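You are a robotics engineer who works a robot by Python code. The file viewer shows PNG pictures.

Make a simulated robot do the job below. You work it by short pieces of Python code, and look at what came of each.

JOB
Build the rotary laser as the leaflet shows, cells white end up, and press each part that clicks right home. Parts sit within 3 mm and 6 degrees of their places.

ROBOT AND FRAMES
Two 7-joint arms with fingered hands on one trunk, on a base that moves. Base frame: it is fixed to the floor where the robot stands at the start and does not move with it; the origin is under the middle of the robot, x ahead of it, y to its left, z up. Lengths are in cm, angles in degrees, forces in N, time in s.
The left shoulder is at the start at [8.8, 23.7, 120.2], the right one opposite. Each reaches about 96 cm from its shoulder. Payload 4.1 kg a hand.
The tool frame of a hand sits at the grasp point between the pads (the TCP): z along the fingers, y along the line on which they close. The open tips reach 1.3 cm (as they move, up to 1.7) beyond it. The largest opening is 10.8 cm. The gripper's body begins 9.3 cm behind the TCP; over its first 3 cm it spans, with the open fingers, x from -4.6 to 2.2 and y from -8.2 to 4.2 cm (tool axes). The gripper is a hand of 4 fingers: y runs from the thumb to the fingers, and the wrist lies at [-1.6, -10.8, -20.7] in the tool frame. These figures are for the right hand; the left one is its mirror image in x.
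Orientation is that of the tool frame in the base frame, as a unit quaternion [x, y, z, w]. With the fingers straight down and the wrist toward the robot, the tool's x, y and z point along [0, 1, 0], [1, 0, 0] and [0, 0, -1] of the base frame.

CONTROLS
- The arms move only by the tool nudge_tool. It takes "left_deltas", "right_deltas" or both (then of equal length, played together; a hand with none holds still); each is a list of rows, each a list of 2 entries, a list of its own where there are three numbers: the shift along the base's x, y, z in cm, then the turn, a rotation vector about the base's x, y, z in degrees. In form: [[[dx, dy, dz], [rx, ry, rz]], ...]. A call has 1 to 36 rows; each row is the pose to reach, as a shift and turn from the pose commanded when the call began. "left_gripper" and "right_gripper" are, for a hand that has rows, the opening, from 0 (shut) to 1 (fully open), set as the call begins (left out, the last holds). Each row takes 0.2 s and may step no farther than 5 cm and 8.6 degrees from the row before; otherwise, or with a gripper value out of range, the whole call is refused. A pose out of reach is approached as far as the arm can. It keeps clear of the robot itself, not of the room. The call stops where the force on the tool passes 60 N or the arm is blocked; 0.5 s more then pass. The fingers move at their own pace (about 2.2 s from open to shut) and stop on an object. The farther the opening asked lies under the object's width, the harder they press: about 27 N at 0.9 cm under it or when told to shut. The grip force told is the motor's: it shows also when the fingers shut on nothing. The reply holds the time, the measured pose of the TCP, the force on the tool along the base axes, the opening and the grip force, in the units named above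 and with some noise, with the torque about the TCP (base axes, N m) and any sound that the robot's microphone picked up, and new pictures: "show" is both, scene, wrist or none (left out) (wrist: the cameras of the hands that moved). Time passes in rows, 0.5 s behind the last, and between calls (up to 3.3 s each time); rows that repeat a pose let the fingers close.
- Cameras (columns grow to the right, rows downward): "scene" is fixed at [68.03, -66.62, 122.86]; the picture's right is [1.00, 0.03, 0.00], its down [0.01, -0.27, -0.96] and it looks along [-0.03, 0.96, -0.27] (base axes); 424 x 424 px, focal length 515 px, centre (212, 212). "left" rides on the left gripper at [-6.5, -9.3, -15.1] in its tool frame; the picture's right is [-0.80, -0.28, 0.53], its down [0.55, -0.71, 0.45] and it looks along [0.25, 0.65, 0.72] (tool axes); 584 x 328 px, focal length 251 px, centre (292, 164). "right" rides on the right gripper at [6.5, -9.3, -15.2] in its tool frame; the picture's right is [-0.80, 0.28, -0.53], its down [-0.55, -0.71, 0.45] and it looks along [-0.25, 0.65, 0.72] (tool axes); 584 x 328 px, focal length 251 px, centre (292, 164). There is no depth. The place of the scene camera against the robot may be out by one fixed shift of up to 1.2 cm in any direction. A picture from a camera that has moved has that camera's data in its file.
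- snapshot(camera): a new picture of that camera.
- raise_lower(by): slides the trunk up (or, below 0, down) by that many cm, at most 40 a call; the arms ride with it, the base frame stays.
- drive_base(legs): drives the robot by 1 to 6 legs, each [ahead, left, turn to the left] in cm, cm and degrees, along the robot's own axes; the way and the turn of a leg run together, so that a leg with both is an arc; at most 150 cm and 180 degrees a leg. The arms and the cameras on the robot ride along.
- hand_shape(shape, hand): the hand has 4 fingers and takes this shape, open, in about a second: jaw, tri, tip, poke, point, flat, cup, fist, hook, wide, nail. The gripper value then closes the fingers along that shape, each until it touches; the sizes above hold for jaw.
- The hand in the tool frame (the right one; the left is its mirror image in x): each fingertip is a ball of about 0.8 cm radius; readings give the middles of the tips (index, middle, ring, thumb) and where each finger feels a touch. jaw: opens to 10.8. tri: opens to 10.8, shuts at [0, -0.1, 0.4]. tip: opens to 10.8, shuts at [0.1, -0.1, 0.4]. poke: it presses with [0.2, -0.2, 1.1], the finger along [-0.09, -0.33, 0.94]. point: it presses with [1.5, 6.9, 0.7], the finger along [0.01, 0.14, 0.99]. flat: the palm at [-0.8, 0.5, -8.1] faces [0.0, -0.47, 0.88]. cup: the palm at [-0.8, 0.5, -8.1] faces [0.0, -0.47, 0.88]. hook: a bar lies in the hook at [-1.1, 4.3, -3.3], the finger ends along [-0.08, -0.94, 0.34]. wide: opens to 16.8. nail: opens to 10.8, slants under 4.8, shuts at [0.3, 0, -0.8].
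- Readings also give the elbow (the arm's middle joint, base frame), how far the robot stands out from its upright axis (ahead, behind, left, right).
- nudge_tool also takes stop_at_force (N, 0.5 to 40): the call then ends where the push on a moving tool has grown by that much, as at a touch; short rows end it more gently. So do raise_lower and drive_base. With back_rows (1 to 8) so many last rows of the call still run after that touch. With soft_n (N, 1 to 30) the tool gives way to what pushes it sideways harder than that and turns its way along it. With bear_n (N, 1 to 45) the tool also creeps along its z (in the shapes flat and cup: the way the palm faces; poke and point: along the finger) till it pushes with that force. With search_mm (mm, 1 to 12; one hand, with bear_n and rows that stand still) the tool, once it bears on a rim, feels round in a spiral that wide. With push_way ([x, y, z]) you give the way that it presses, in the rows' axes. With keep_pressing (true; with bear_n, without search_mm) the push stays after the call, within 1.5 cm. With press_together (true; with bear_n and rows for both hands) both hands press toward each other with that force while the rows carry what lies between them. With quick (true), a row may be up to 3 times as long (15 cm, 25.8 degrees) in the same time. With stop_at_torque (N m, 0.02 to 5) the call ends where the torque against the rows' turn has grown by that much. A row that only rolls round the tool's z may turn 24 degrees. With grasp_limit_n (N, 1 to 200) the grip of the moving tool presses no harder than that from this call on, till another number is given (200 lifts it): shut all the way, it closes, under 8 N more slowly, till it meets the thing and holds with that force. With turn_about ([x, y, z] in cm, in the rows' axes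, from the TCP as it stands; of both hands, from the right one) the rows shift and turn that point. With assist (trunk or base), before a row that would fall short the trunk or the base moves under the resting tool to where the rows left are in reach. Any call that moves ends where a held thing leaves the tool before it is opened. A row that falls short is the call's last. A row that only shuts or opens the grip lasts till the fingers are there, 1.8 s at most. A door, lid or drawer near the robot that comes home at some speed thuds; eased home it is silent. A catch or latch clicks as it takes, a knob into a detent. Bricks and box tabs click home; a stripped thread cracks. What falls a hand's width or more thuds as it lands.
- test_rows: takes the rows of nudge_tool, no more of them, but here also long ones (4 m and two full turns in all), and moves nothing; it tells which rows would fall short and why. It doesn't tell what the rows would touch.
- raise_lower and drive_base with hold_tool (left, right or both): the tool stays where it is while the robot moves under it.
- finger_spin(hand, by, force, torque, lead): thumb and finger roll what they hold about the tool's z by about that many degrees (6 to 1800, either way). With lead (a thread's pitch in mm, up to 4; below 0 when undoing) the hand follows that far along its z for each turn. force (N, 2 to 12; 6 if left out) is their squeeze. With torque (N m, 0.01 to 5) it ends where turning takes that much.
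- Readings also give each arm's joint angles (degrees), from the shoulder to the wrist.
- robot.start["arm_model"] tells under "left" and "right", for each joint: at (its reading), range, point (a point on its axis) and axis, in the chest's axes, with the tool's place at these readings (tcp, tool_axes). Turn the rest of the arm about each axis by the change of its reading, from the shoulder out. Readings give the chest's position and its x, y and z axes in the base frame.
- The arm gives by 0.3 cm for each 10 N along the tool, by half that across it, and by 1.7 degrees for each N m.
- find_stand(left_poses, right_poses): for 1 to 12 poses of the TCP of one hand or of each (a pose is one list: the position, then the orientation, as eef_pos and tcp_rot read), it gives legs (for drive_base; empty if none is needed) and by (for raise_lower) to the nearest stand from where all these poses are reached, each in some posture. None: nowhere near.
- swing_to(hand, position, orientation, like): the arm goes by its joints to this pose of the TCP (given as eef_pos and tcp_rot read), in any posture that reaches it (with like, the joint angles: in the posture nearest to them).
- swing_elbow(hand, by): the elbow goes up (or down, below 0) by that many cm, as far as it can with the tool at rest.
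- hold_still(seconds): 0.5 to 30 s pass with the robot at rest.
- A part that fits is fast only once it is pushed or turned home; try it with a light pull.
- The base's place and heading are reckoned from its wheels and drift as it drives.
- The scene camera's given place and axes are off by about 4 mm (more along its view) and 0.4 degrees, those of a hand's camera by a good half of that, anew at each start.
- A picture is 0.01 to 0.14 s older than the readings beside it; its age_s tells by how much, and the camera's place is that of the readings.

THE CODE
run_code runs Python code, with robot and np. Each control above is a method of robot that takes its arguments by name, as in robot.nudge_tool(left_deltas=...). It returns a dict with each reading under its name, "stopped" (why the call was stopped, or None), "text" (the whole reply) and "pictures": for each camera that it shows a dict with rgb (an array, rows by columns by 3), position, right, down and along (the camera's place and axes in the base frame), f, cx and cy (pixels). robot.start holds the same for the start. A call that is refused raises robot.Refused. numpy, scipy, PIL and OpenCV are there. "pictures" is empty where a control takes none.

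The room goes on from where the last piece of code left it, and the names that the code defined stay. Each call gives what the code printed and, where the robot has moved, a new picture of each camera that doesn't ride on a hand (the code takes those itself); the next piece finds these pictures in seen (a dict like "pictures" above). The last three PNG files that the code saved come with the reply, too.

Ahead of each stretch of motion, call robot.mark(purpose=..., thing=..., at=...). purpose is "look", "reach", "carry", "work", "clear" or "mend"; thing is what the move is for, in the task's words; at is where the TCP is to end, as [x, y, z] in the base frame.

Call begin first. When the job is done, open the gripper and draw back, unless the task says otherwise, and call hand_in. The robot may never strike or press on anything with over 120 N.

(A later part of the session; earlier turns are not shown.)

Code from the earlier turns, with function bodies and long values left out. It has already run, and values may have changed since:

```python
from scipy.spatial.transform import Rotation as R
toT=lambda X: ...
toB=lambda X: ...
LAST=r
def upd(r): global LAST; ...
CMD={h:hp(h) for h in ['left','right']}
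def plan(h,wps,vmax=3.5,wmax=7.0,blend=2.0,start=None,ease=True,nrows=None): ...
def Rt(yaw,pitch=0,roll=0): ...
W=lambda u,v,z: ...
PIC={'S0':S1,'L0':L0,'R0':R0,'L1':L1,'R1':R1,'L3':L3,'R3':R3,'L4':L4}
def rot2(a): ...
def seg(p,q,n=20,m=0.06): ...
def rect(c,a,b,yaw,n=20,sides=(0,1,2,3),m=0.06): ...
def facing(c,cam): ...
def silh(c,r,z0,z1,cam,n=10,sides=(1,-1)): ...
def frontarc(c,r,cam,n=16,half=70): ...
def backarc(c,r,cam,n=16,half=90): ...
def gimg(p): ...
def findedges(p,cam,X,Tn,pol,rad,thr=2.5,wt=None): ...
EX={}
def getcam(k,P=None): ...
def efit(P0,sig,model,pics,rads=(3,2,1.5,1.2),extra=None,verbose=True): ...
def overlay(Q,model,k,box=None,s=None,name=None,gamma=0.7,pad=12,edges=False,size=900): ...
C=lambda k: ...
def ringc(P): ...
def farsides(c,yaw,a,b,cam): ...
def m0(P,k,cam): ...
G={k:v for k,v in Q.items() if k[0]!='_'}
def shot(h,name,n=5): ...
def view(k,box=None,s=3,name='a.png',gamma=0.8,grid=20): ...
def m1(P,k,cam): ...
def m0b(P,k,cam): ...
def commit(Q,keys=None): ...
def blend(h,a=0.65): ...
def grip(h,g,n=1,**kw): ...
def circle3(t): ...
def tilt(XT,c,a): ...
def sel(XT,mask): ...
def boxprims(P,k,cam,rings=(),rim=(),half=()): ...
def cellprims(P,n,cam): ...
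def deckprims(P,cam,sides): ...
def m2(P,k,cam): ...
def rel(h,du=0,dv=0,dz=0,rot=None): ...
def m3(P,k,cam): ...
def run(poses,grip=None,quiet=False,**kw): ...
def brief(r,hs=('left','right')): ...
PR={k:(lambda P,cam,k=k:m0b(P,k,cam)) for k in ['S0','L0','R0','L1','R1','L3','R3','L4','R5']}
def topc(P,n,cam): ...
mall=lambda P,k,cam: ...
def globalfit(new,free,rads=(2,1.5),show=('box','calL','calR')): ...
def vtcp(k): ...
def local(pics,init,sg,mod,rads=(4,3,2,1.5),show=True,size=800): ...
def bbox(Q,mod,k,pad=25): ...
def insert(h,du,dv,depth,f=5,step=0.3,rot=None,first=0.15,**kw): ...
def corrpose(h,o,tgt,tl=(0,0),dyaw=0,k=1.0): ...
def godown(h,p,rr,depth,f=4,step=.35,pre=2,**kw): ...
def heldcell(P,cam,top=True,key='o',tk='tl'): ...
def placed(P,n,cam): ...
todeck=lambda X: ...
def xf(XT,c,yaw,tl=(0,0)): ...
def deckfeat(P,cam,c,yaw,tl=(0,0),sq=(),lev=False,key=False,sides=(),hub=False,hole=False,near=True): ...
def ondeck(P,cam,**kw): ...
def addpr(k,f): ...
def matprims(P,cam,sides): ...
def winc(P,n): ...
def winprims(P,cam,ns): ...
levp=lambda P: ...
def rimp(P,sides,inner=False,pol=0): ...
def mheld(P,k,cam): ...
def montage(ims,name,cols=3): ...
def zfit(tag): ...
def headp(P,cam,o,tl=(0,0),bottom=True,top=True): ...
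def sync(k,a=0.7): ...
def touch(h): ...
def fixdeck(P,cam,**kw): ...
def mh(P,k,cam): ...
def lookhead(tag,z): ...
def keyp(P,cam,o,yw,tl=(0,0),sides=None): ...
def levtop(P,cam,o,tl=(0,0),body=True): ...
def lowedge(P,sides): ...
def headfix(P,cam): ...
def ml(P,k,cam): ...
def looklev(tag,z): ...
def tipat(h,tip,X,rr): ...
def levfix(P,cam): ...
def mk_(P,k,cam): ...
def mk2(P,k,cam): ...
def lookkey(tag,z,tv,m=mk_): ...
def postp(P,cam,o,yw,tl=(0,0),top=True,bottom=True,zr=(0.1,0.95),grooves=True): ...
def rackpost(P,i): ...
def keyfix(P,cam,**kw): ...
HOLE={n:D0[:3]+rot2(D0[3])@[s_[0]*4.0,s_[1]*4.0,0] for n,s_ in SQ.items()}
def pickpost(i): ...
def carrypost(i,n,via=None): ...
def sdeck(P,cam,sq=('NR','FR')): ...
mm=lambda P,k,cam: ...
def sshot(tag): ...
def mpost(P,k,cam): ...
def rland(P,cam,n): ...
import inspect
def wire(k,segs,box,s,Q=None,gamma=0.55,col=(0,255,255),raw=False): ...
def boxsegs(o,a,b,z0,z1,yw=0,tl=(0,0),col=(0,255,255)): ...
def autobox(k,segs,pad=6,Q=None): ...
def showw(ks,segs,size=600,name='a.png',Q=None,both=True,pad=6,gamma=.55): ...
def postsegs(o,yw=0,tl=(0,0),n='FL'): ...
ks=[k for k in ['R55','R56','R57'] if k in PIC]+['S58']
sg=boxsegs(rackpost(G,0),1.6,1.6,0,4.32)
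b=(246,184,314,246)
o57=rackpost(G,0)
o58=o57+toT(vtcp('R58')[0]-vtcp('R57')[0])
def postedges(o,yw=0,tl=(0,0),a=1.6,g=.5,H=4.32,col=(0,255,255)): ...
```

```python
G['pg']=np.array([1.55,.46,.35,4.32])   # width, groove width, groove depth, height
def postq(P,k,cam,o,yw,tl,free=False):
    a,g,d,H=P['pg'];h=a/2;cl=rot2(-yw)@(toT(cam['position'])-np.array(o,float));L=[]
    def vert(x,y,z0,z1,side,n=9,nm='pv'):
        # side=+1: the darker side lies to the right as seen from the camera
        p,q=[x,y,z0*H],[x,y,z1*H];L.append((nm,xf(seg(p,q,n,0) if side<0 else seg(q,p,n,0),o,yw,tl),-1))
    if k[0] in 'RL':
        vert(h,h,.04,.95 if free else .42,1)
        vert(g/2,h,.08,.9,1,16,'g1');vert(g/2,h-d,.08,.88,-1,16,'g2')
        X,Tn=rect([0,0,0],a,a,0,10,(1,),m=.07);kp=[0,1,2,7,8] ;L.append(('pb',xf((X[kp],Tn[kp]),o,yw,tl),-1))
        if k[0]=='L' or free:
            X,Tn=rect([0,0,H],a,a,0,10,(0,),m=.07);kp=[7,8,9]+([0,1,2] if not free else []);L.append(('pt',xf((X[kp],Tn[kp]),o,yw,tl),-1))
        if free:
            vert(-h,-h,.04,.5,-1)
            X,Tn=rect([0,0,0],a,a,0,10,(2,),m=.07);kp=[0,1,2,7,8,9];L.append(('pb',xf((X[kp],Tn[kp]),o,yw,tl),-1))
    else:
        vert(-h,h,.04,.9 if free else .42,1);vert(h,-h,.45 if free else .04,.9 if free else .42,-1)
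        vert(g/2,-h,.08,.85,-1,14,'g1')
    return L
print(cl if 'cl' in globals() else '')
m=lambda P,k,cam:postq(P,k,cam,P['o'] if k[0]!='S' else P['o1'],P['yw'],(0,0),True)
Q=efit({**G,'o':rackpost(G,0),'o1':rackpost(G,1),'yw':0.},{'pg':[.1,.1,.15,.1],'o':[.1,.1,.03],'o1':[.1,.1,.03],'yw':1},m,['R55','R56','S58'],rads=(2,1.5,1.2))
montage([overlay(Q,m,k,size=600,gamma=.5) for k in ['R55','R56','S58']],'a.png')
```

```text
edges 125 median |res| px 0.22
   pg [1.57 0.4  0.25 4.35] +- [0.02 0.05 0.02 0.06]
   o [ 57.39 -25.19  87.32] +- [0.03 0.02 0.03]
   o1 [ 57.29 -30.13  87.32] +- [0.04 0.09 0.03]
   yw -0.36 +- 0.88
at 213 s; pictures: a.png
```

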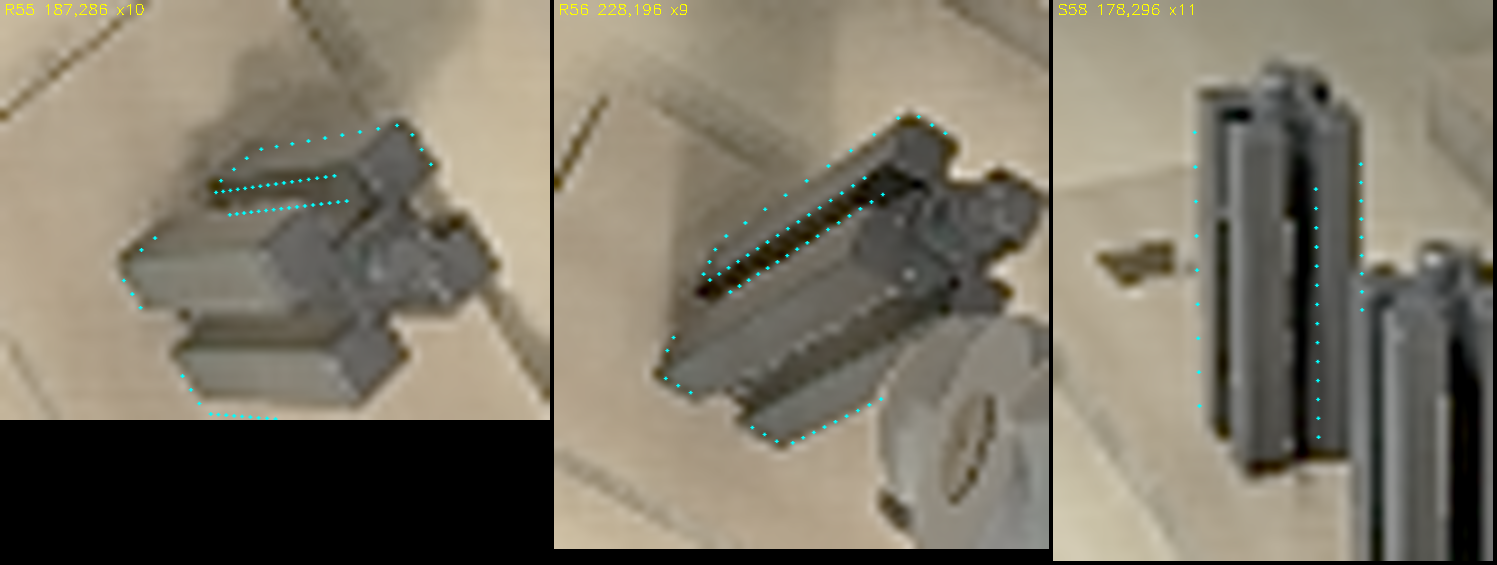

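```python
G['pg']=Q['pg']
def mpost(P,k,cam): return postq(P,k,cam,P['o'],P['yw'],P['tl'])
def fitpost(ks,o,tl=(0,0),yw=0.,rads=(2,1.5,1.2,1.2),n='FL'):
    Q=efit({**G,'o':np.array(o,float),'yw':yw,'tl':np.array(tl,float)},{'o':[.2,.2,.12],'yw':2.,'tl':[3.,3.]},mpost,ks,rads=rads)
    tip=xf((np.array([[0,0,-.55]]),np.eye(3)[:1]),Q['o'],Q['yw'],Q['tl'])[0][0];print('plug tip',tip,'to hole',HOLE[n]-tip)
    montage([overlay(Q,mpost,k,size=600,gamma=.5) for k in ks],'a.png');Q['tip']=tip
    return Q
Q=fitpost(['R58','L58','S58'],[68.49,-.55,94.53],(2,0))
```

```text
edges 111 median |res| px 0.16
   o [68.39 -0.45 94.57] +- [0.03 0.02 0.05]
   yw 2.62 +- 1.04
   tl [ 3.45 -0.26] +- [0.62 0.55]
plug tip [68.36 -0.45 94.03] to hole [-0.02 -0.15 -0.79]
at 213 s; pictures: a.png
```

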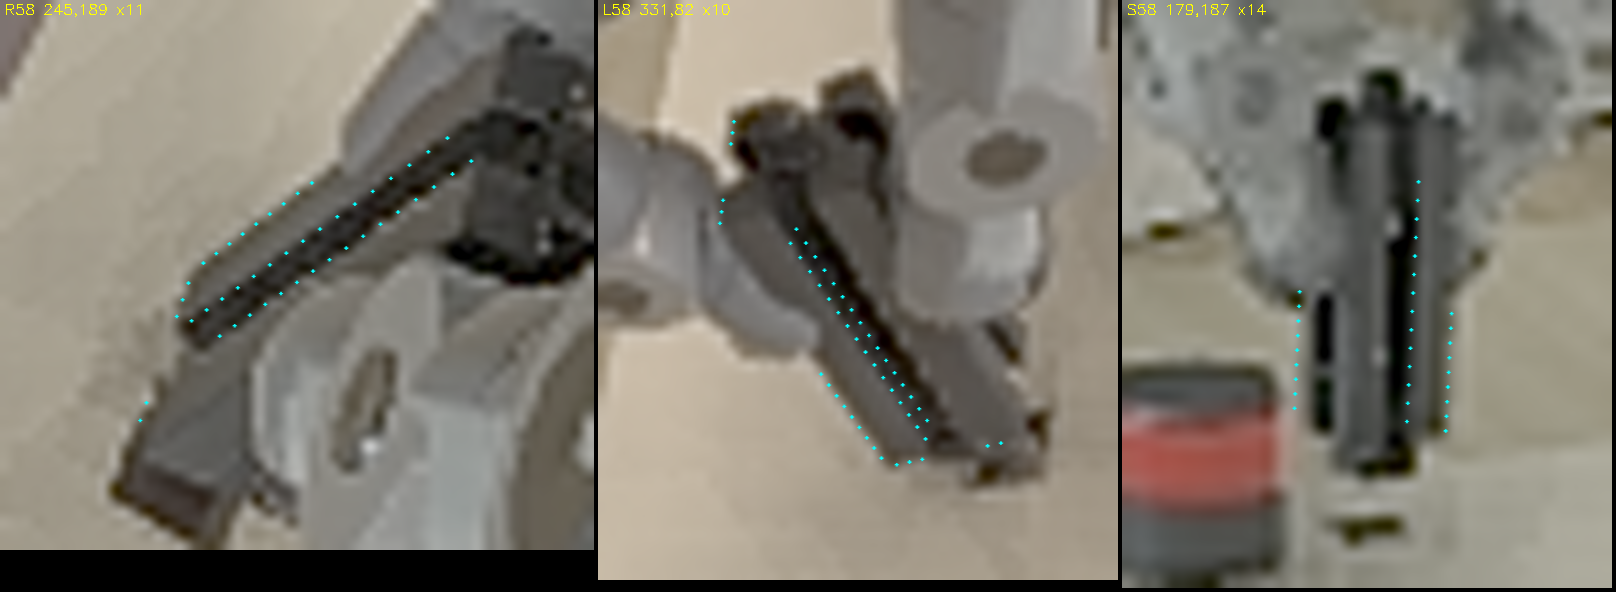

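```python
def postq(P,k,cam,o,yw,tl,free=False):
    a,g,d,H=P['pg'];h=a/2;cl=rot2(-yw)@(toT(cam['position'])-np.array(o,float));L=[]
    def vert(x,y,z0,z1,side,n=9,nm='pv'):
        p,q=[x,y,z0*H],[x,y,z1*H];L.append((nm,xf(seg(p,q,n,0) if side<0 else seg(q,p,n,0),o,yw,tl),-1))
    dv=min(d,g*abs(cl[1]-np.sign(cl[1])*h)/max(abs(cl[0]),1e-3))
    if k[0] in 'RL':
        vert(h,h,.04,.95 if free else .42,1)
        if cl[0]<-2: vert(g/2,h,.08,.9,1,16,'g1');vert(g/2,h-dv,.08,.88,-1,16,'g2')
        X,Tn=rect([0,0,0],a,a,0,10,(1,),m=.07);kp=[0,1,2,7,8,9] if (k[0]=='L' or free) else [0,1,2,7];L.append(('pb',xf((X[kp],Tn[kp]),o,yw,tl),-1))
        if k[0]=='L' or free:
            X,Tn=rect([0,0,H],a,a,0,10,(0,),m=.07);kp=[7,8,9]+([0,1,2] if not free else []);L.append(('pt',xf((X[kp],Tn[kp]),o,yw,tl),-1))
        if free:
            vert(-h,-h,.04,.5,-1)
            X,Tn=rect([0,0,0],a,a,0,10,(2,),m=.07);kp=[0,1,2,7,8,9];L.append(('pb',xf((X[kp],Tn[kp]),o,yw,tl),-1))
    else:
        vert(h,-h,.45 if free else .04,.9 if free else .42,-1)
        vert(-h,g/2,.05,.55 if free else .42,1,7,'g3');vert(-h,-g/2,.05,.55 if free else .42,-1,7,'g4')
        vert(g/2,-h,.08,.85,-1,14,'g1')
    return L
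m=lambda P,k,cam:postq(P,k,cam,P['o'] if k[0]!='S' else P['o1'],P['yw'],(0,0),True)
G['pg']=np.array([1.57,.4,.4,4.35])
Q=efit({**G,'o':rackpost(G,0),'o1':rackpost(G,1),'yw':0.},{'pg':[.1,.1,.01,.1],'o':[.1,.1,.03],'o1':[.1,.1,.03],'yw':1},m,['R56','S58'],rads=(2,1.5,1.2))
A=[overlay(Q,m,k,size=500,gamma=.5) for k in ['R56','S58']]
G['pg']=Q['pg'];montage(A,'b.png')
Q=fitpost(['R58','L58','S58'],[68.49,-.55,94.53],(2,0))
```

```text
edges 100 median |res| px 0.15
   pg [1.56 0.41 0.4  4.39] +- [0.02 0.04 0.01 0.09]
   o [ 57.33 -25.15  87.32] +- [0.03 0.02 0.03]
   o1 [ 57.29 -30.13  87.32] +- [0.04 0.09 0.03]
   yw -0.19 +- 0.79
edges 117 median |res| px 0.08
   o [68.4  -0.44 94.58] +- [0.02 0.02 0.05]
   yw 2.94 +- 0.92
   tl [3.16 0.09] +- [0.61 0.51]
plug tip [68.37 -0.44 94.03] to hole [-0.03 -0.15 -0.79]
at 213 s; pictures: b.png, a.png
```

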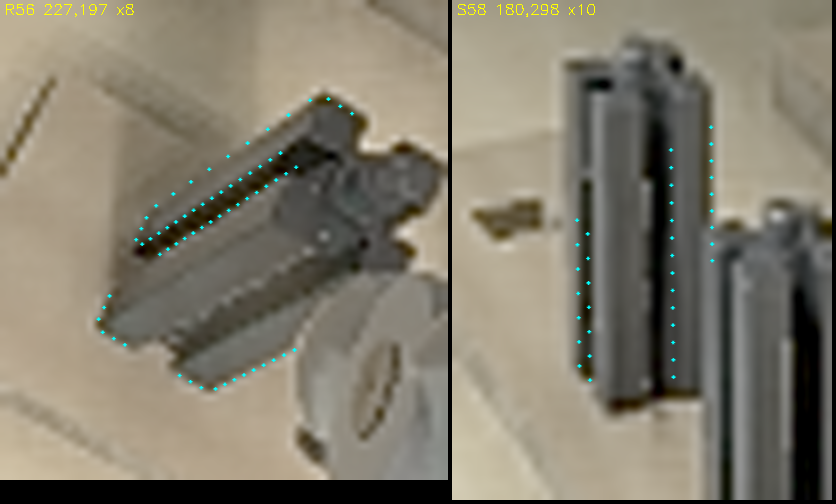

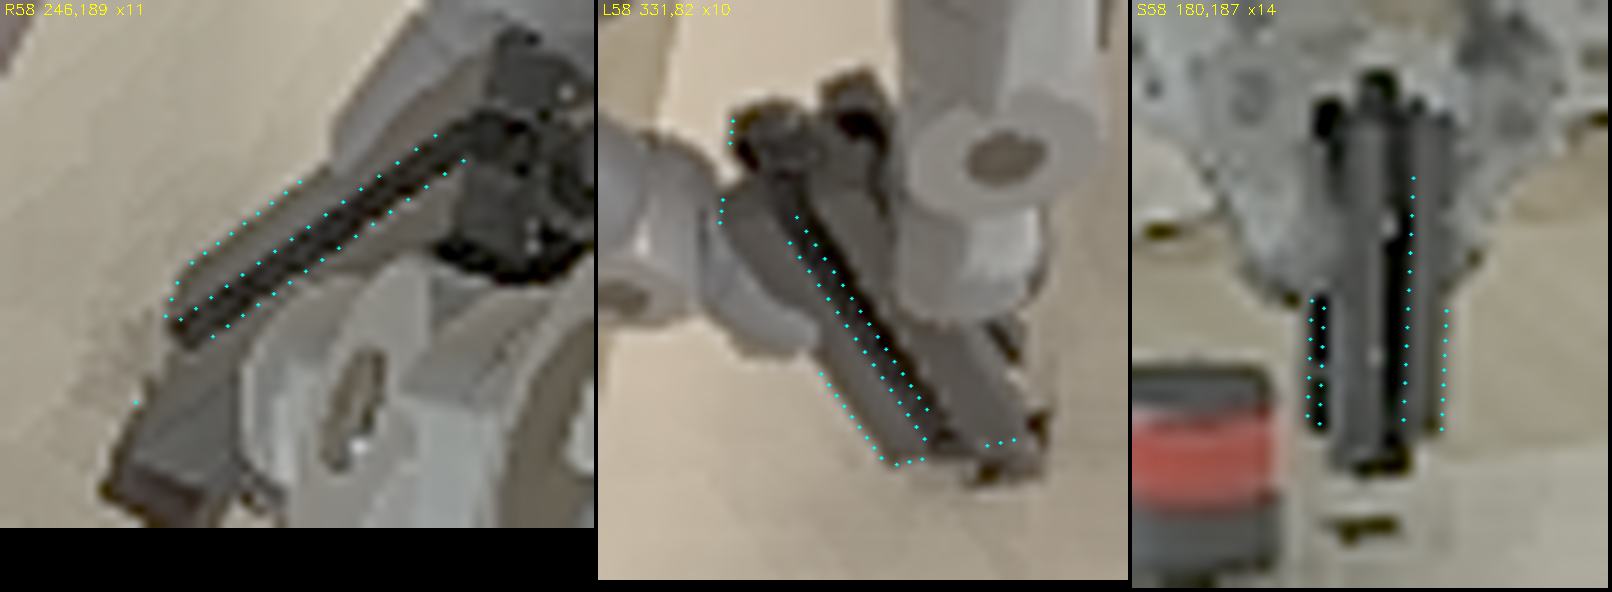

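```python
Q58=Q
for k,o in [('R57',rackpost(G,0)),('R58',o58)]:
    Q_=efit({**G,'o':np.array(o,float),'yw':2.5,'tl':np.array([2.5,0])},{'o':[.2,.2,.01],'yw':1.,'tl':[2.,1.]},mpost,[k],rads=(2,1.5,1.2))
    print(k,Q_['o']-toT(vtcp(k)[0]))
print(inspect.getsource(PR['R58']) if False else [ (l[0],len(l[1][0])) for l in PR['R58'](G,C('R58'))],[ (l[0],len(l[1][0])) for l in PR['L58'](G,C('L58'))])
montage([overlay(G,lambda P,k,cam:PR[k](P,cam),k,size=900) for k in ['R58','L58']],'a.png')
```

```text
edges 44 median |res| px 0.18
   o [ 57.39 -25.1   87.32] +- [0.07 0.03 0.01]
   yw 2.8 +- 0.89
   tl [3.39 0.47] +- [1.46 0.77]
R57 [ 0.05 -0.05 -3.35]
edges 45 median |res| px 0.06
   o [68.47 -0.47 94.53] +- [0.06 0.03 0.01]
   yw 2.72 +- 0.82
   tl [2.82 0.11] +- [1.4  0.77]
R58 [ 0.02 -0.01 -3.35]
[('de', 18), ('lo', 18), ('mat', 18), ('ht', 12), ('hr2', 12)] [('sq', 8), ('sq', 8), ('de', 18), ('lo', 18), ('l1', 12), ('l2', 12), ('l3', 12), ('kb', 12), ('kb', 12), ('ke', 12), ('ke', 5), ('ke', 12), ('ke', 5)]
at 213 s; pictures: a.png
```

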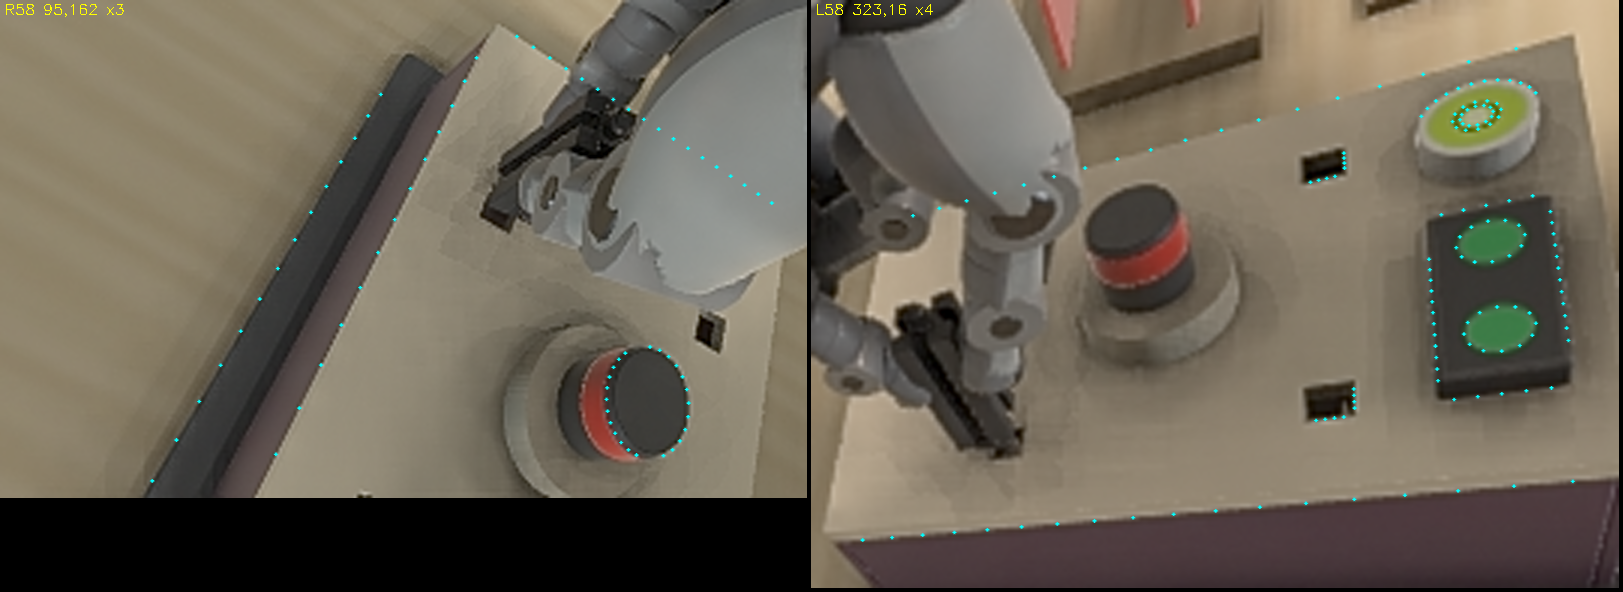

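```python
sync('R58',1.0)
robot.mark(purpose="carry",thing="a post",at=W(68.34,-.6,96.6).tolist())
p,rr=corrpose('right',[68.42,-.47,94.0],[68.34,-.6,93.5],tl=(2.8,0),dyaw=-2.5)
print(toT(p))
run({'right':plan('right',[(p,rr)],ease=False,nrows=2)},stop_at_force=4)
def look3(tag,prR,prL):
    shot('right','R'+tag);shot('left','L'+tag);sshot(tag);PR['R'+tag]=prR;PR['L'+tag]=prL
    return ['R'+tag,'L'+tag,'S'+tag]
def prFL(P,cam):
    L=PR['R58'](P,cam);X,Tn=L[0][1];L[0]=('de',(X[-4:],Tn[-4:]),1)
    return L+fixdeck(P,cam,sq=('FR',))
ks=look3('59',prFL,PR['L58'])
def fitpost(ks,o,tl=(0,0),yw=0.,n='FL',sz=.05,prev=None,rads=(3,2,1.5,1.2,1.2)):
    P0={**G,'o':np.array(o,float),'yw':yw,'tl':np.array(tl,float)};s_={'o':[.2,.2,sz],'yw':2.,'tl':[2.,2.]}
    for k in ks:
        if k[0]!='S':P0['ex'+k]=EX.get(prev[k[0]],np.zeros(6))*(k[0]=='L') if prev else np.zeros(6);s_['ex'+k]=[.1]*3+[.12]*3
    mm=lambda P,k,cam:(PR[k](P,cam) if k in PR else [])
    Q=efit(P0,{k:v for k,v in s_.items() if k[:2]=='ex'},mm,[k for k in ks if k[0]!='S'],rads=(4,3,2,1.5),verbose=False);commit(Q,['ex'+k for k in ks])
    x,rr=vtcp(ks[0]);print('vTCP',toT(x),toT(np.degrees((rr*Rt(0).inv()).as_rotvec())))
    if INH is not None:
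        P0['o']=toT(x+rr.apply(INH));print('from hand',P0['o'])
    Q=efit({**G,'o':P0['o'],'yw':yw,'tl':np.array(tl,float)},{k:v for k,v in s_.items() if k[:2]!='ex'},mpost,ks,rads=rads[1:])
    tip=xf((np.array([[0,0,-.55]]),np.eye(3)[:1]),Q['o'],Q['yw'],Q['tl'])[0][0];print('plug tip',tip,'to hole',HOLE[n]-tip)
    montage([overlay(Q,mpost,k,size=600,gamma=.5) for k in ks],'a.png');Q['tip']=tip
    return Q
x,rr=vtcp('R58');INH=rr.inv().apply(toB([68.45,-.47,94.55])-x);print(INH)
Q=fitpost(ks,[68.34,-.6,94.05],prev={'L':'L58','R':'R58'})
```

```text
sync right [0.1  0.14 0.23] [-0.1   0.13 -0.1 ]
[68.17 -0.59 97.38]
t=213.8 right T[68.04 -0.59 97.16] cmd[68.17 -0.59 97.38] yaw -2.5 z[ 0.05 -0.   -1.  ] F[ 0.12 -0.71  1.  ] tq[0. 0. 0.] gap 1.08 gf 15.6 q[71, 17, -77, 99, -149, 93, -84] el[ 60. -34. 124.]
  > right_touch: [[0.19, 0.87, 0.33], -, -, [0.06, -0.73, 0.23]]
[-0.    0.02  3.33]
vTCP [68.14 -0.57 97.27] [-0.26 -2.93 -2.39]
from hand [68.33 -0.59 93.94]
edges 115 median |res| px 0.17
   o [68.29 -0.58 93.95] +- [0.02 0.02 0.04]
   yw 1.91 +- 0.96
   tl [0.13 0.41] +- [0.6  0.54]
plug tip [68.29 -0.58 93.4 ] to hole [ 0.05 -0.02 -0.16]
at 214 s; pictures: scene, a.png
```

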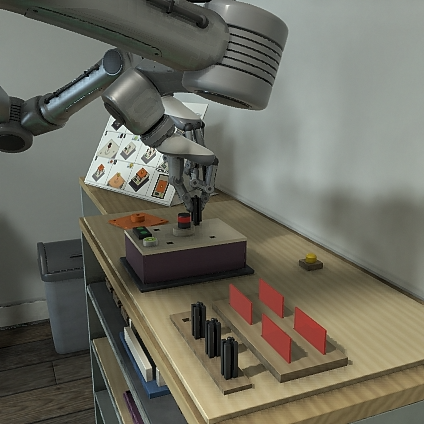

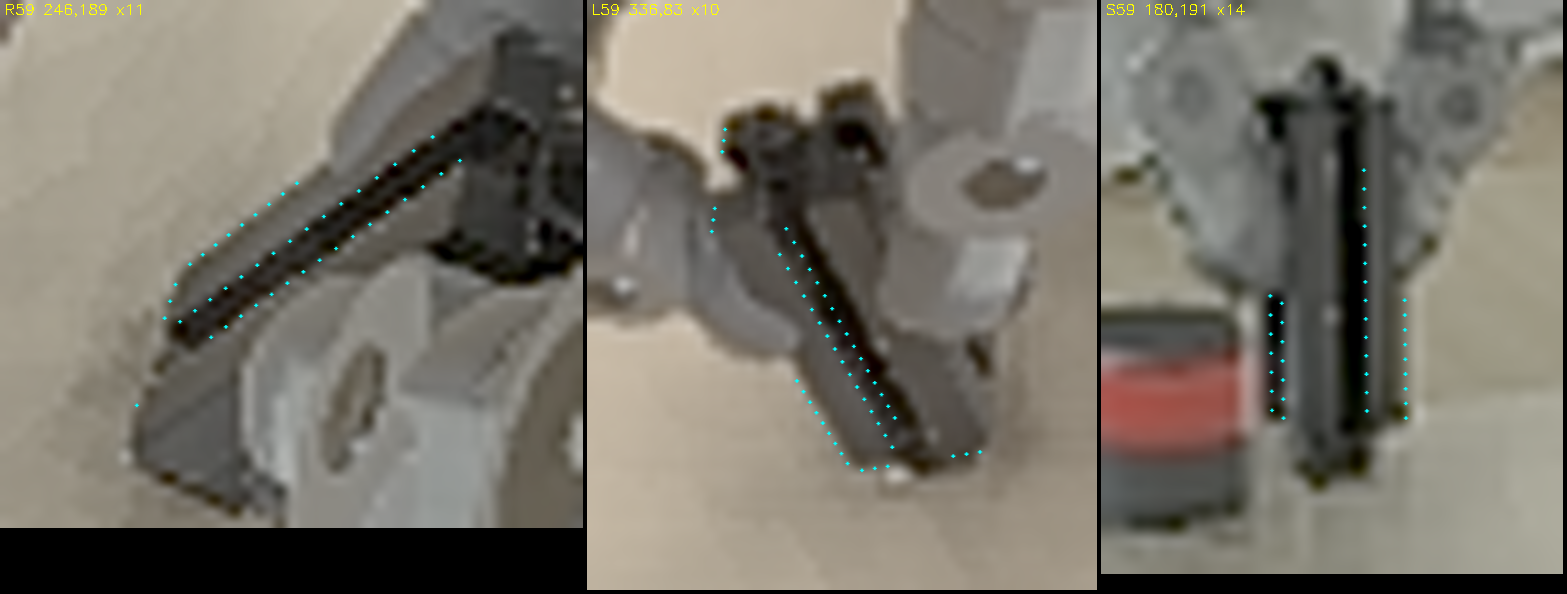

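```python
robot.mark(purpose="work",thing="a post",at=W(68.2,-.6,96.55).tolist())
r=insert('right',.03,-.01,0.95,f=7,step=.25)
```

```text
t=215.3 right T[68.19 -0.58 96.47] cmd[68.2  -0.6  96.43] yaw -2.4 z[ 0.05 -0.   -1.  ] F[ 0.07 -0.58  5.4 ] tq[-0.02 -0.05  0.04] gap 1.04 gf 16.1 q[71, 17, -78, 98, -148, 92, -83] el[ 60. -34. 124.]
  > right_touch: [[0.22, 0.97, 0.46], -, -, [0.11, -0.62, 0.24]]
  > heard: snap
at 215 s; pictures: scene
```

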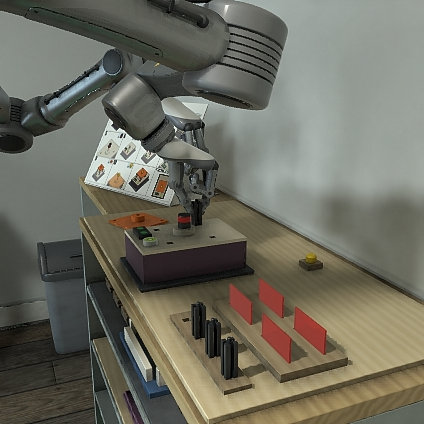

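```python
r=run({'right':[rel('right',0,0,.25),rel('right',0,0,.42)]})
```

```text
t=216.2 right T[68.05 -0.51 96.65] cmd[68.2  -0.6  96.85] yaw -2.4 z[ 0.05 -0.   -1.  ] F[-0.05  0.13 -0.2 ] tq[0.03 0.02 0.01] gap 1.13 gf 16.2 q[72, 17, -78, 98, -148, 92, -83] el[ 60. -34. 124.]
  > right_touch: [[0.09, 0.73, 0.21], -, -, [0.12, -0.63, 0.04]]
  > heard: pop
at 216 s; pictures: scene
```

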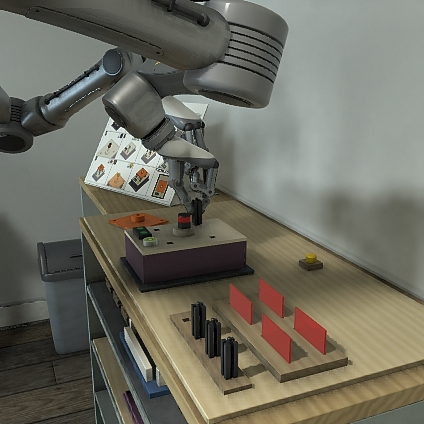

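```python
ks=look3('60',prFL,PR['L58'])
Q=fitpost(ks,[68.34,-.6,93.35],prev={'L':'L59','R':'R59'},sz=.15)
print(LAST['text'])
```

```text
vTCP [68.21 -0.58 96.72] [-0.2  -2.8  -2.35]
from hand [68.38 -0.59 93.39]
edges 114 median |res| px 0.16
   o [68.31 -0.6  93.58] +- [0.03 0.02 0.05]
   yw -0.89 +- 0.97
   tl [0.68 1.14] +- [0.75 0.62]
plug tip [68.3  -0.61 93.03] to hole [0.04 0.01 0.21]
t: 216.2
left_eef_pos: [58.56, 40.48, 102.11]
left_tcp_rot: [0.87, 0.492, 0.0, 0.001]
left_force: [-0.1, 0.1, 0.1]
left_torque: [0.03, 0.02, 0.03]
left_finger_gap: 3.02
left_grip_force: 0.1
left_shape: tri
left_fingertips: [[-0.89, 2.2, 0.46], [0.99, 2.32, 0.36], [2.71, -0.87, -6.01], [0.1, -2.38, 0.31]]
left_joint angles: [20.1, 44.9, -17.9, 124.6, 61.6, -80.4, -6.7]
left_elbow: [18.1, 50.65, 109.92]
right_eef_pos: [62.38, 27.21, 96.65]
right_tcp_rot: [0.562, 0.827, 0.02, 0.014]
right_force: [-0.1, 0.1, -0.2]
right_torque: [0.02, 0.03, 0.01]
right_finger_gap: 1.13
right_grip_force: 16.2
right_shape: tip
right_fingertips: [[0.06, 0.95, 0.29], [-0.84, -0.3, -6.24], [-2.77, -0.49, -7.11], [0.15, -0.89, 0.13]]
right_touch: [[0.09, 0.73, 0.21], -, -, [0.12, -0.63, 0.04]]
right_joint angles: [71.6, 17.0, -78.1, 98.5, -148.1, 91.7, -83.0]
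right_elbow: [68.67, -6.66, 124.08]
right joints allow a turn about the tool's z of: [90.0, -70.0]
trunk travel left (down, up): [-85.3, 8.7]
robot x, y, heading: [17.56, -3.23, 23.4]
stands out: [61.2, 28.9, 57.8, 31.8]
chest position: [17.85, -2.76, 134.5]
chest axes: [[0.9165, 0.3999, -0.0039], [-0.4, 0.9165, -0.0016], [0.0029, 0.0031, 1.0]]
heard: pop
at 216 s; pictures: a.png
```

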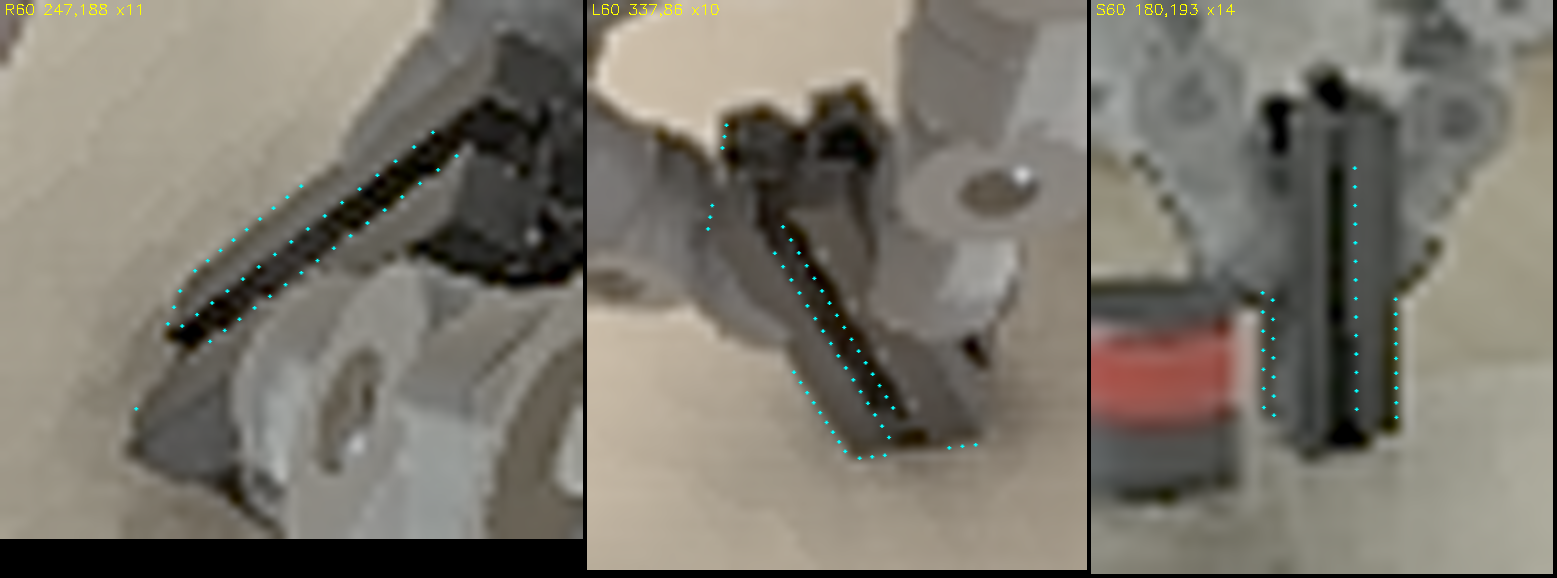

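```python
robot.mark(purpose="work",thing="a post",at=W(68.2,-.6,96.3).tolist())
r=insert('right',0,0,0.9,f=9,step=.25,first=.2)
ks=look3('61',prFL,PR['L58'])
Q=fitpost(ks,[68.34,-.6,93.3],prev={'L':'L59','R':'R59'},sz=.3)
print(LAST['right_fingertips'])
```

```text
t=217.7 right T[68.08 -0.57 96.5 ] cmd[68.08 -0.57 96.5 ] yaw -2.3 z[ 0.05  0.   -1.  ] F[-0.53  0.78  1.5 ] tq[ 0.05 -0.07 -0.05] gap 1.2 gf 16.0 q[72, 17, -78, 98, -148, 91, -83] el[ 60. -34. 124.]
  > right_touch: [[0.07, 0.73, 0.13], -, -, [0.12, -0.62, 0.06]]
  > heard: snap, pop
  > stopped in row 4 (right hand): the force on the tool changed by as much as was asked; the commanded pose now lies on the row's line, as far along as the tool got
vTCP [68.22 -0.66 96.37] [-0.13 -2.88 -2.42]
from hand [68.4  -0.68 93.05]
edges 111 median |res| px 0.09
   o [68.32 -0.64 93.25] +- [0.03 0.02 0.05]
   yw -0.48 +- 0.98
   tl [0.27 0.02] +- [0.66 0.6 ]
plug tip [68.32 -0.64 92.7 ] to hole [0.02 0.05 0.54]
[[0.06, 0.95, 0.29], [-0.84, -0.3, -6.24], [-2.77, -0.49, -7.11], [0.15, -0.89, 0.13]]
at 218 s; pictures: scene, a.png
```

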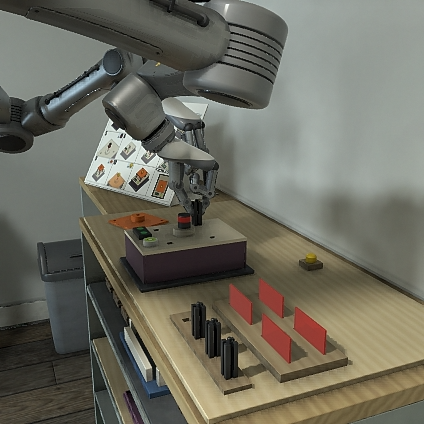

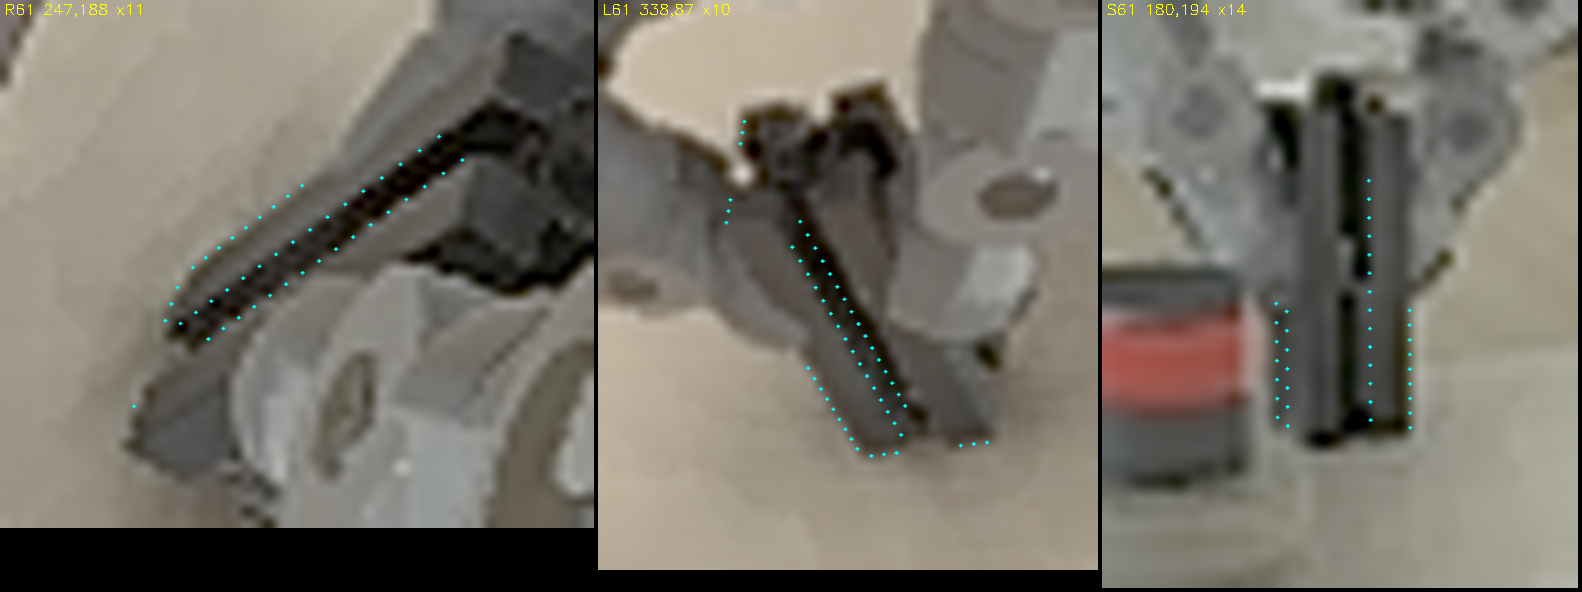

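```python
r=run({'right':[rel('right',0,0,-.15),rel('right',0,0,-.3)]})
```

```text
t=218.6 right T[68.04 -0.59 96.35] cmd[68.08 -0.57 96.2 ] yaw -2.4 z[ 0.05 -0.   -1.  ] F[-1.01  0.67  7.9 ] tq[ 0.04 -0.03  0.  ] gap 1.14 gf 15.9 q[71, 17, -79, 98, -148, 91, -83] el[ 60. -34. 124.]
  > right_touch: [[0.07, 0.72, 0.11], -, -, [0.04, -0.33, 0.02]]
at 219 s; pictures: scene
```

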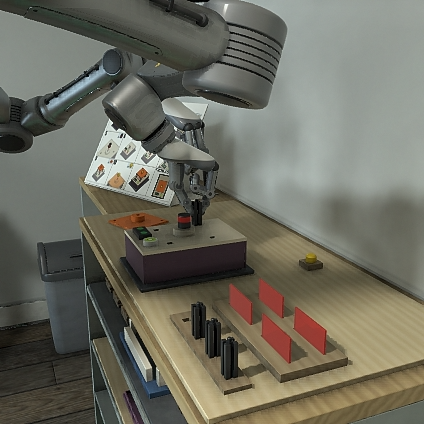

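```python
r=run({'right':[rel('right',0.02,0,.15),rel('right',0.03,0,.3),rel('right',0.04,0,.42)]})
r=robot.hold_still(seconds=.5);upd(r);brief(r,['right'])
```

```text
t=219.7 right T[68.03 -0.6  96.4 ] cmd[68.12 -0.57 96.62] yaw -2.4 z[ 0.05 -0.   -1.  ] F[1.75 4.91 0.2 ] tq[ 0.06 -0.01 -0.01] gap 1.09 gf 15.6 q[72, 17, -79, 98, -148, 91, -83] el[ 60. -34. 124.]
  > right_touch: [[0.15, 0.76, 0.17], -, -, [0.0, -0.42, 0.19]]
t=220.2 right T[68.03 -0.6  96.4 ] cmd[68.12 -0.57 96.62] yaw -2.4 z[ 0.05 -0.   -1.  ] F[ 0.55  4.68 -0.4 ] tq[ 0.02 -0.05 -0.03] gap 1.09 gf 16.3 q[72, 17, -79, 98, -148, 91, -83] el[ 60. -34. 124.]
  > right_mean force: [-1.48, 4.32, 0.31]
  > right_touch: [[0.13, 0.72, 0.2], -, -, [0.04, -0.39, 0.1]]
at 220 s; pictures: scene
```

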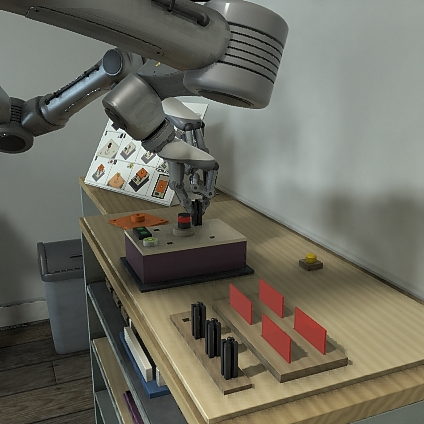

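```python
r=run({'right':[rel('right',0,0.08,.06),rel('right',0,0.1,.16)]})
print(LAST['right_fingertips'])
```

```text
t=221.1 right T[68.14 -0.52 96.47] cmd[68.12 -0.47 96.78] yaw -2.6 z[ 0.05 -0.   -1.  ] F[-0.87 -0.49 -1.9 ] tq[ 0.05 -0.04 -0.06] gap 1.07 gf 15.8 q[72, 17, -78, 98, -148, 91, -83] el[ 60. -34. 124.]
  > right_touch: [[0.15, 0.71, 0.08], -, -, [-0.02, -0.59, 0.09]]
[[0.06, 0.95, 0.29], [-0.84, -0.3, -6.24], [-2.77, -0.49, -7.11], [0.08, -0.86, 0.19]]
at 221 s; pictures: scene
```

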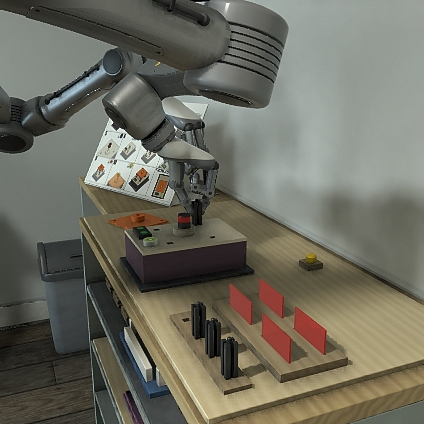

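```python
r=run({'right':[rel('right',0,0,.07)]*3})
```

```text
t=222.2 right T[68.2  -0.49 96.49] cmd[68.12 -0.47 96.85] yaw -2.6 z[ 0.05 -0.   -1.  ] F[-0.91  0.41 -2.7 ] tq[ 0.01  0.03 -0.06] gap 1.07 gf 15.9 q[72, 17, -78, 98, -148, 91, -83] el[ 60. -34. 124.]
  > right_mean force: [-0.96, -0.86, -3.2]
  > right_touch: [[0.15, 0.73, 0.08], -, -, [-0.04, -0.61, 0.08]]
at 222 s; pictures: scene
```

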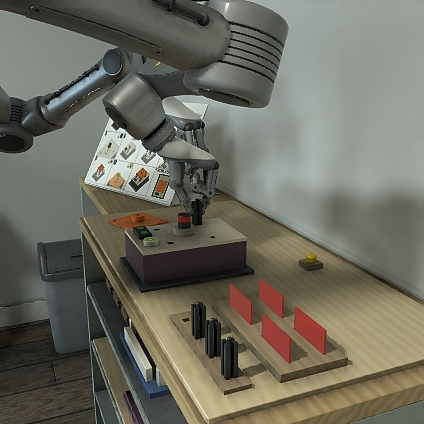

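```python
RP=R.from_rotvec(np.radians(toB([0,-2.8,-2.5])))*Rt(0)
def release_to_rack(i,zt=101.0):
    robot.mark(purpose="clear",thing="a post",at=(CMD['right'][0]+[0,0,4]).tolist())
    c,cr=CMD['right'];u,v,_=rackpost(G,i);cu,cv,cz=toT(c)
    grip('right',0.27,n=2)
    robot.mark(purpose="reach",thing="the next post",at=W(u-.17,v,90.7).tolist())
    wp=[(W(cu,cv,99.3),cr,1.6),(W(cu,cv,zt),RP,3),(W(u+(cu-u)*.3,v+(cv-v)*.3,zt),RP),(W(u-.17,v,97),RP),(W(u-.17,v,94.3),RP,2.2)]
    run({'right':plan('right',wp,vmax=4.4,blend=2)})
CMD['right']=(CMD['right'][0],CMD['right'][1])
release_to_rack(1)
shot('right','R62');view('R62',(150,100,450,328),4,'a.png')
print([(l[0],len(l[1][0])) for l in PR['R56'](G,C('R56'))])
```

```text
t=224.1 right T[68.1  -0.56 96.53] cmd[68.12 -0.47 96.85] yaw -2.4 z[ 0.05 -0.   -1.  ] F[-0.08 -0.18 -0.8 ] tq[ 0.04  0.02 -0.03] gap 2.89 gf 0.0 q[72, 17, -78, 98, -148, 91, -83] el[ 60. -34. 124.]
  > right_mean force: [-0.32, 0.1, -0.86]
t=227.9 right T[ 57.22 -30.29  93.92] cmd[ 57.2  -30.16  94.3 ] yaw -2.3 z[ 0.05  0.   -1.  ] F[-0.89 -0.04  0.3 ] tq[0. 0. 0.] gap 2.89 gf 0.1 q[58, 62, -88, 138, -162, 82, -77] el[ 48. -62. 128.]
[('sq', 8), ('sq', 8), ('lo', 36), ('l1', 12), ('l2', 12), ('l3', 12), ('pv', 9), ('pv', 9), ('pe', 6), ('pe', 6), ('pe', 6), ('pe', 6)]
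at 228 s; pictures: scene, a.png
```

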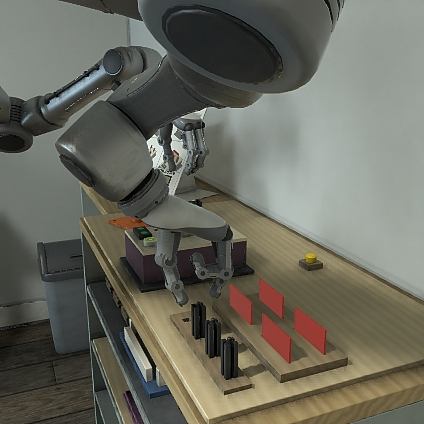

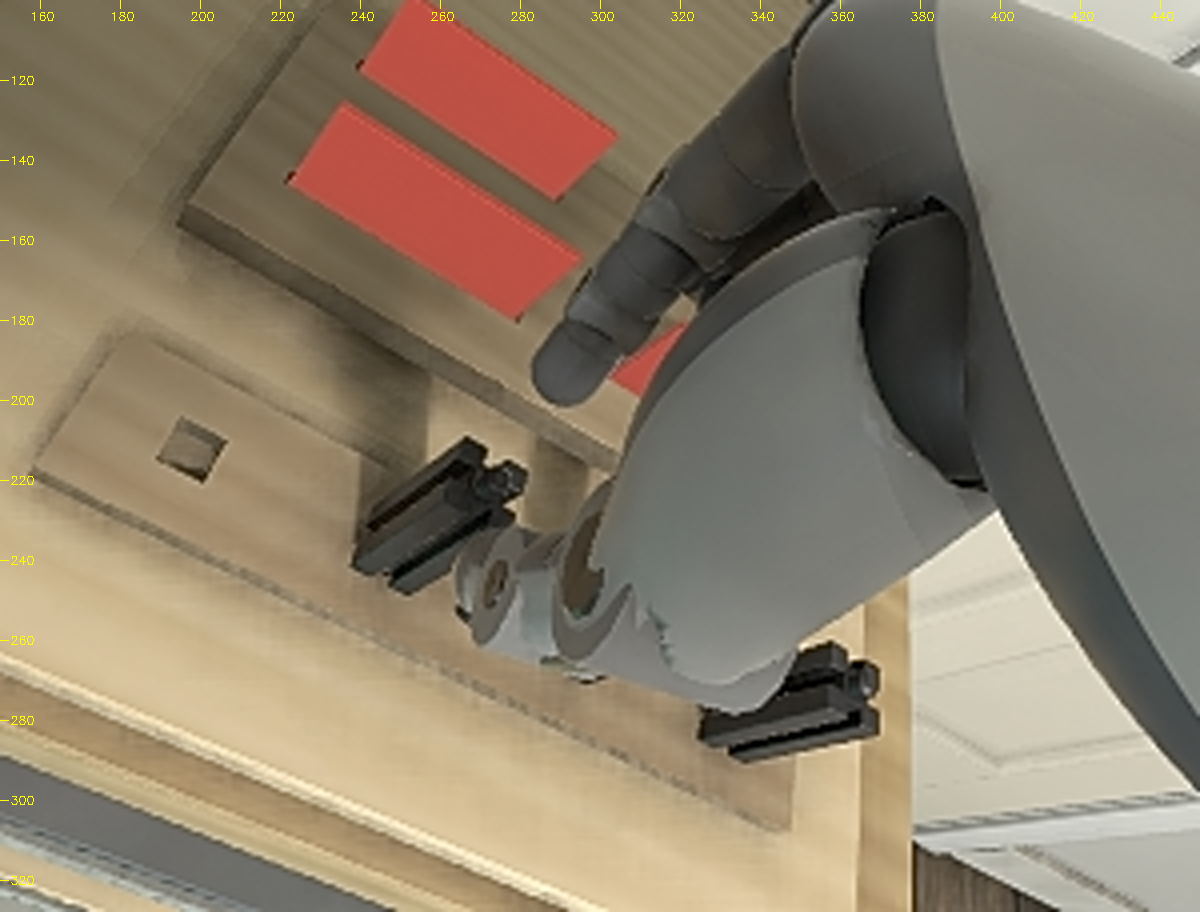

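```python
def rackfit(k,i,ws=(1,2)):
    m=lambda P,k_,cam:postq(P,k_,cam,P['o'],0,(0,0),True)+winprims(P,cam,ws)
    Q=efit({**G,'o':rackpost(G,i),'ex'+k:np.zeros(6)},{'o':[.03,.03,.02],'ex'+k:[.12]*3+[.12]*3},m,[k],rads=(4,3,2,1.5,1.2));commit(Q,['ex'+k])
    overlay(Q,m,k,name='a.png',size=900);x,rr=vtcp(k);print('vTCP',toT(x),'post-TCP',Q['o']-toT(x));return Q
Q=rackfit('R62',1)
```

```text
edges 103 median |res| px 0.07
   o [ 57.36 -30.14  87.32] +- [0.03 0.02 0.02]
   exR62 [ 0.03 -0.07  0.04  0.05 -0.   -0.04] +- [0.05 0.05 0.06 0.1  0.1  0.1 ]
vTCP [ 57.34 -30.37  93.99] post-TCP [ 0.02  0.22 -6.67]
at 228 s; pictures: a.png
```

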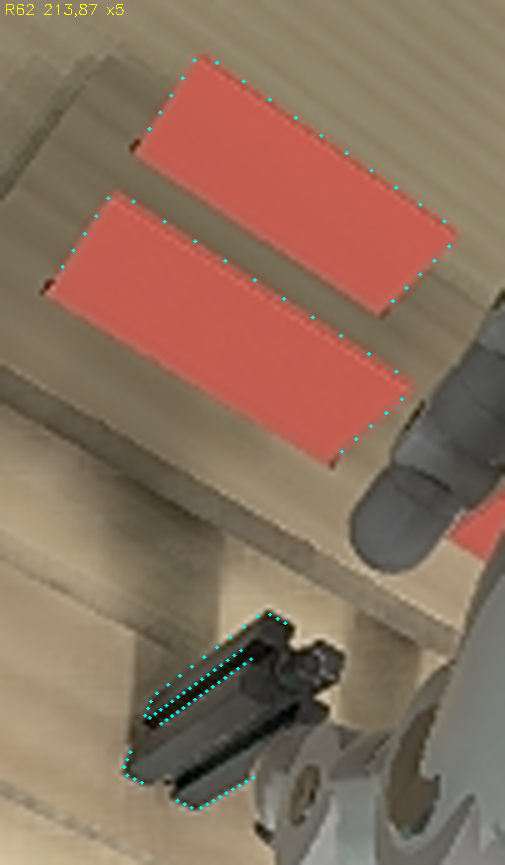

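```python
def pickpost(i):
    u,v,_=rackpost(G,i)
    run({'right':plan('right',[(W(u-.17,v-.03,90.7),RP)],vmax=1.3)},stop_at_force=5)
    assert not LAST['stopped']
    grip('right',0.0,n=2,grasp_limit_n=16);t=touch('right');assert len(t)==2
def carrypost(i,n,zt=102.6,dz=97.45):
    u,v,_=rackpost(G,i);hu,hv,_=HOLE[n];u-=.17;hu-=.17
    robot.mark(purpose="carry",thing="a post",at=W(hu,hv,96.6).tolist())
    wp=[(W(u,v,92.5),RP,1.2),(W(u,v,97),RP,3),(W(u+(hu-u)*.25,v+(hv-v)*.25,zt),RP,4),(W(hu,hv,zt),RP),(W(hu,hv,dz),RP,1.4)]
    run({'right':plan('right',wp,vmax=4.4,blend=2)})
sync('R62',.75)
pickpost(1)
shot('right','R63');print(LAST['right_eef_pos'])
```

```text
sync right [ 0.14 -0.21 -0.31] [-0.01 -0.27  0.2 ]
t=230.6 right T[ 57.17 -30.1   90.78] cmd[ 57.2  -30.19  90.7 ] yaw -2.8 z[ 0.05  0.01 -1.  ] F[-0.82  0.37 -0.5 ] tq[ 0.03 -0.01 -0.02] gap 2.89 gf 0.0 q[95, 28, -141, 133, -164, 76, -20] el[ 62. -38. 139.]
t=232.4 right T[ 57.08 -30.    90.82] cmd[ 57.2  -30.19  90.7 ] yaw -2.8 z[ 0.05  0.   -1.  ] F[-0.13 -0.05  0.6 ] tq[ 0.02 -0.03 -0.01] gap 1.22 gf 7.3 q[95, 27, -141, 133, -164, 76, -21] el[ 62. -38. 139.]
  > right_mean force: [0.02, -0.04, 0.15]
  > right_touch: [[0.05, 0.5, 0.18], -, -, [0.06, -0.4, 0.15]]
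right touch [[0.05, 0.5, 0.18], [0.06, -0.4, 0.15]] [[0.11, 0.99, 0.37], [-0.94, -0.34, -6.06], [-2.68, -0.63, -6.87], [0.09, -1.01, 0.25]]
[64.35, -4.19, 90.82]
at 232 s; pictures: scene
```

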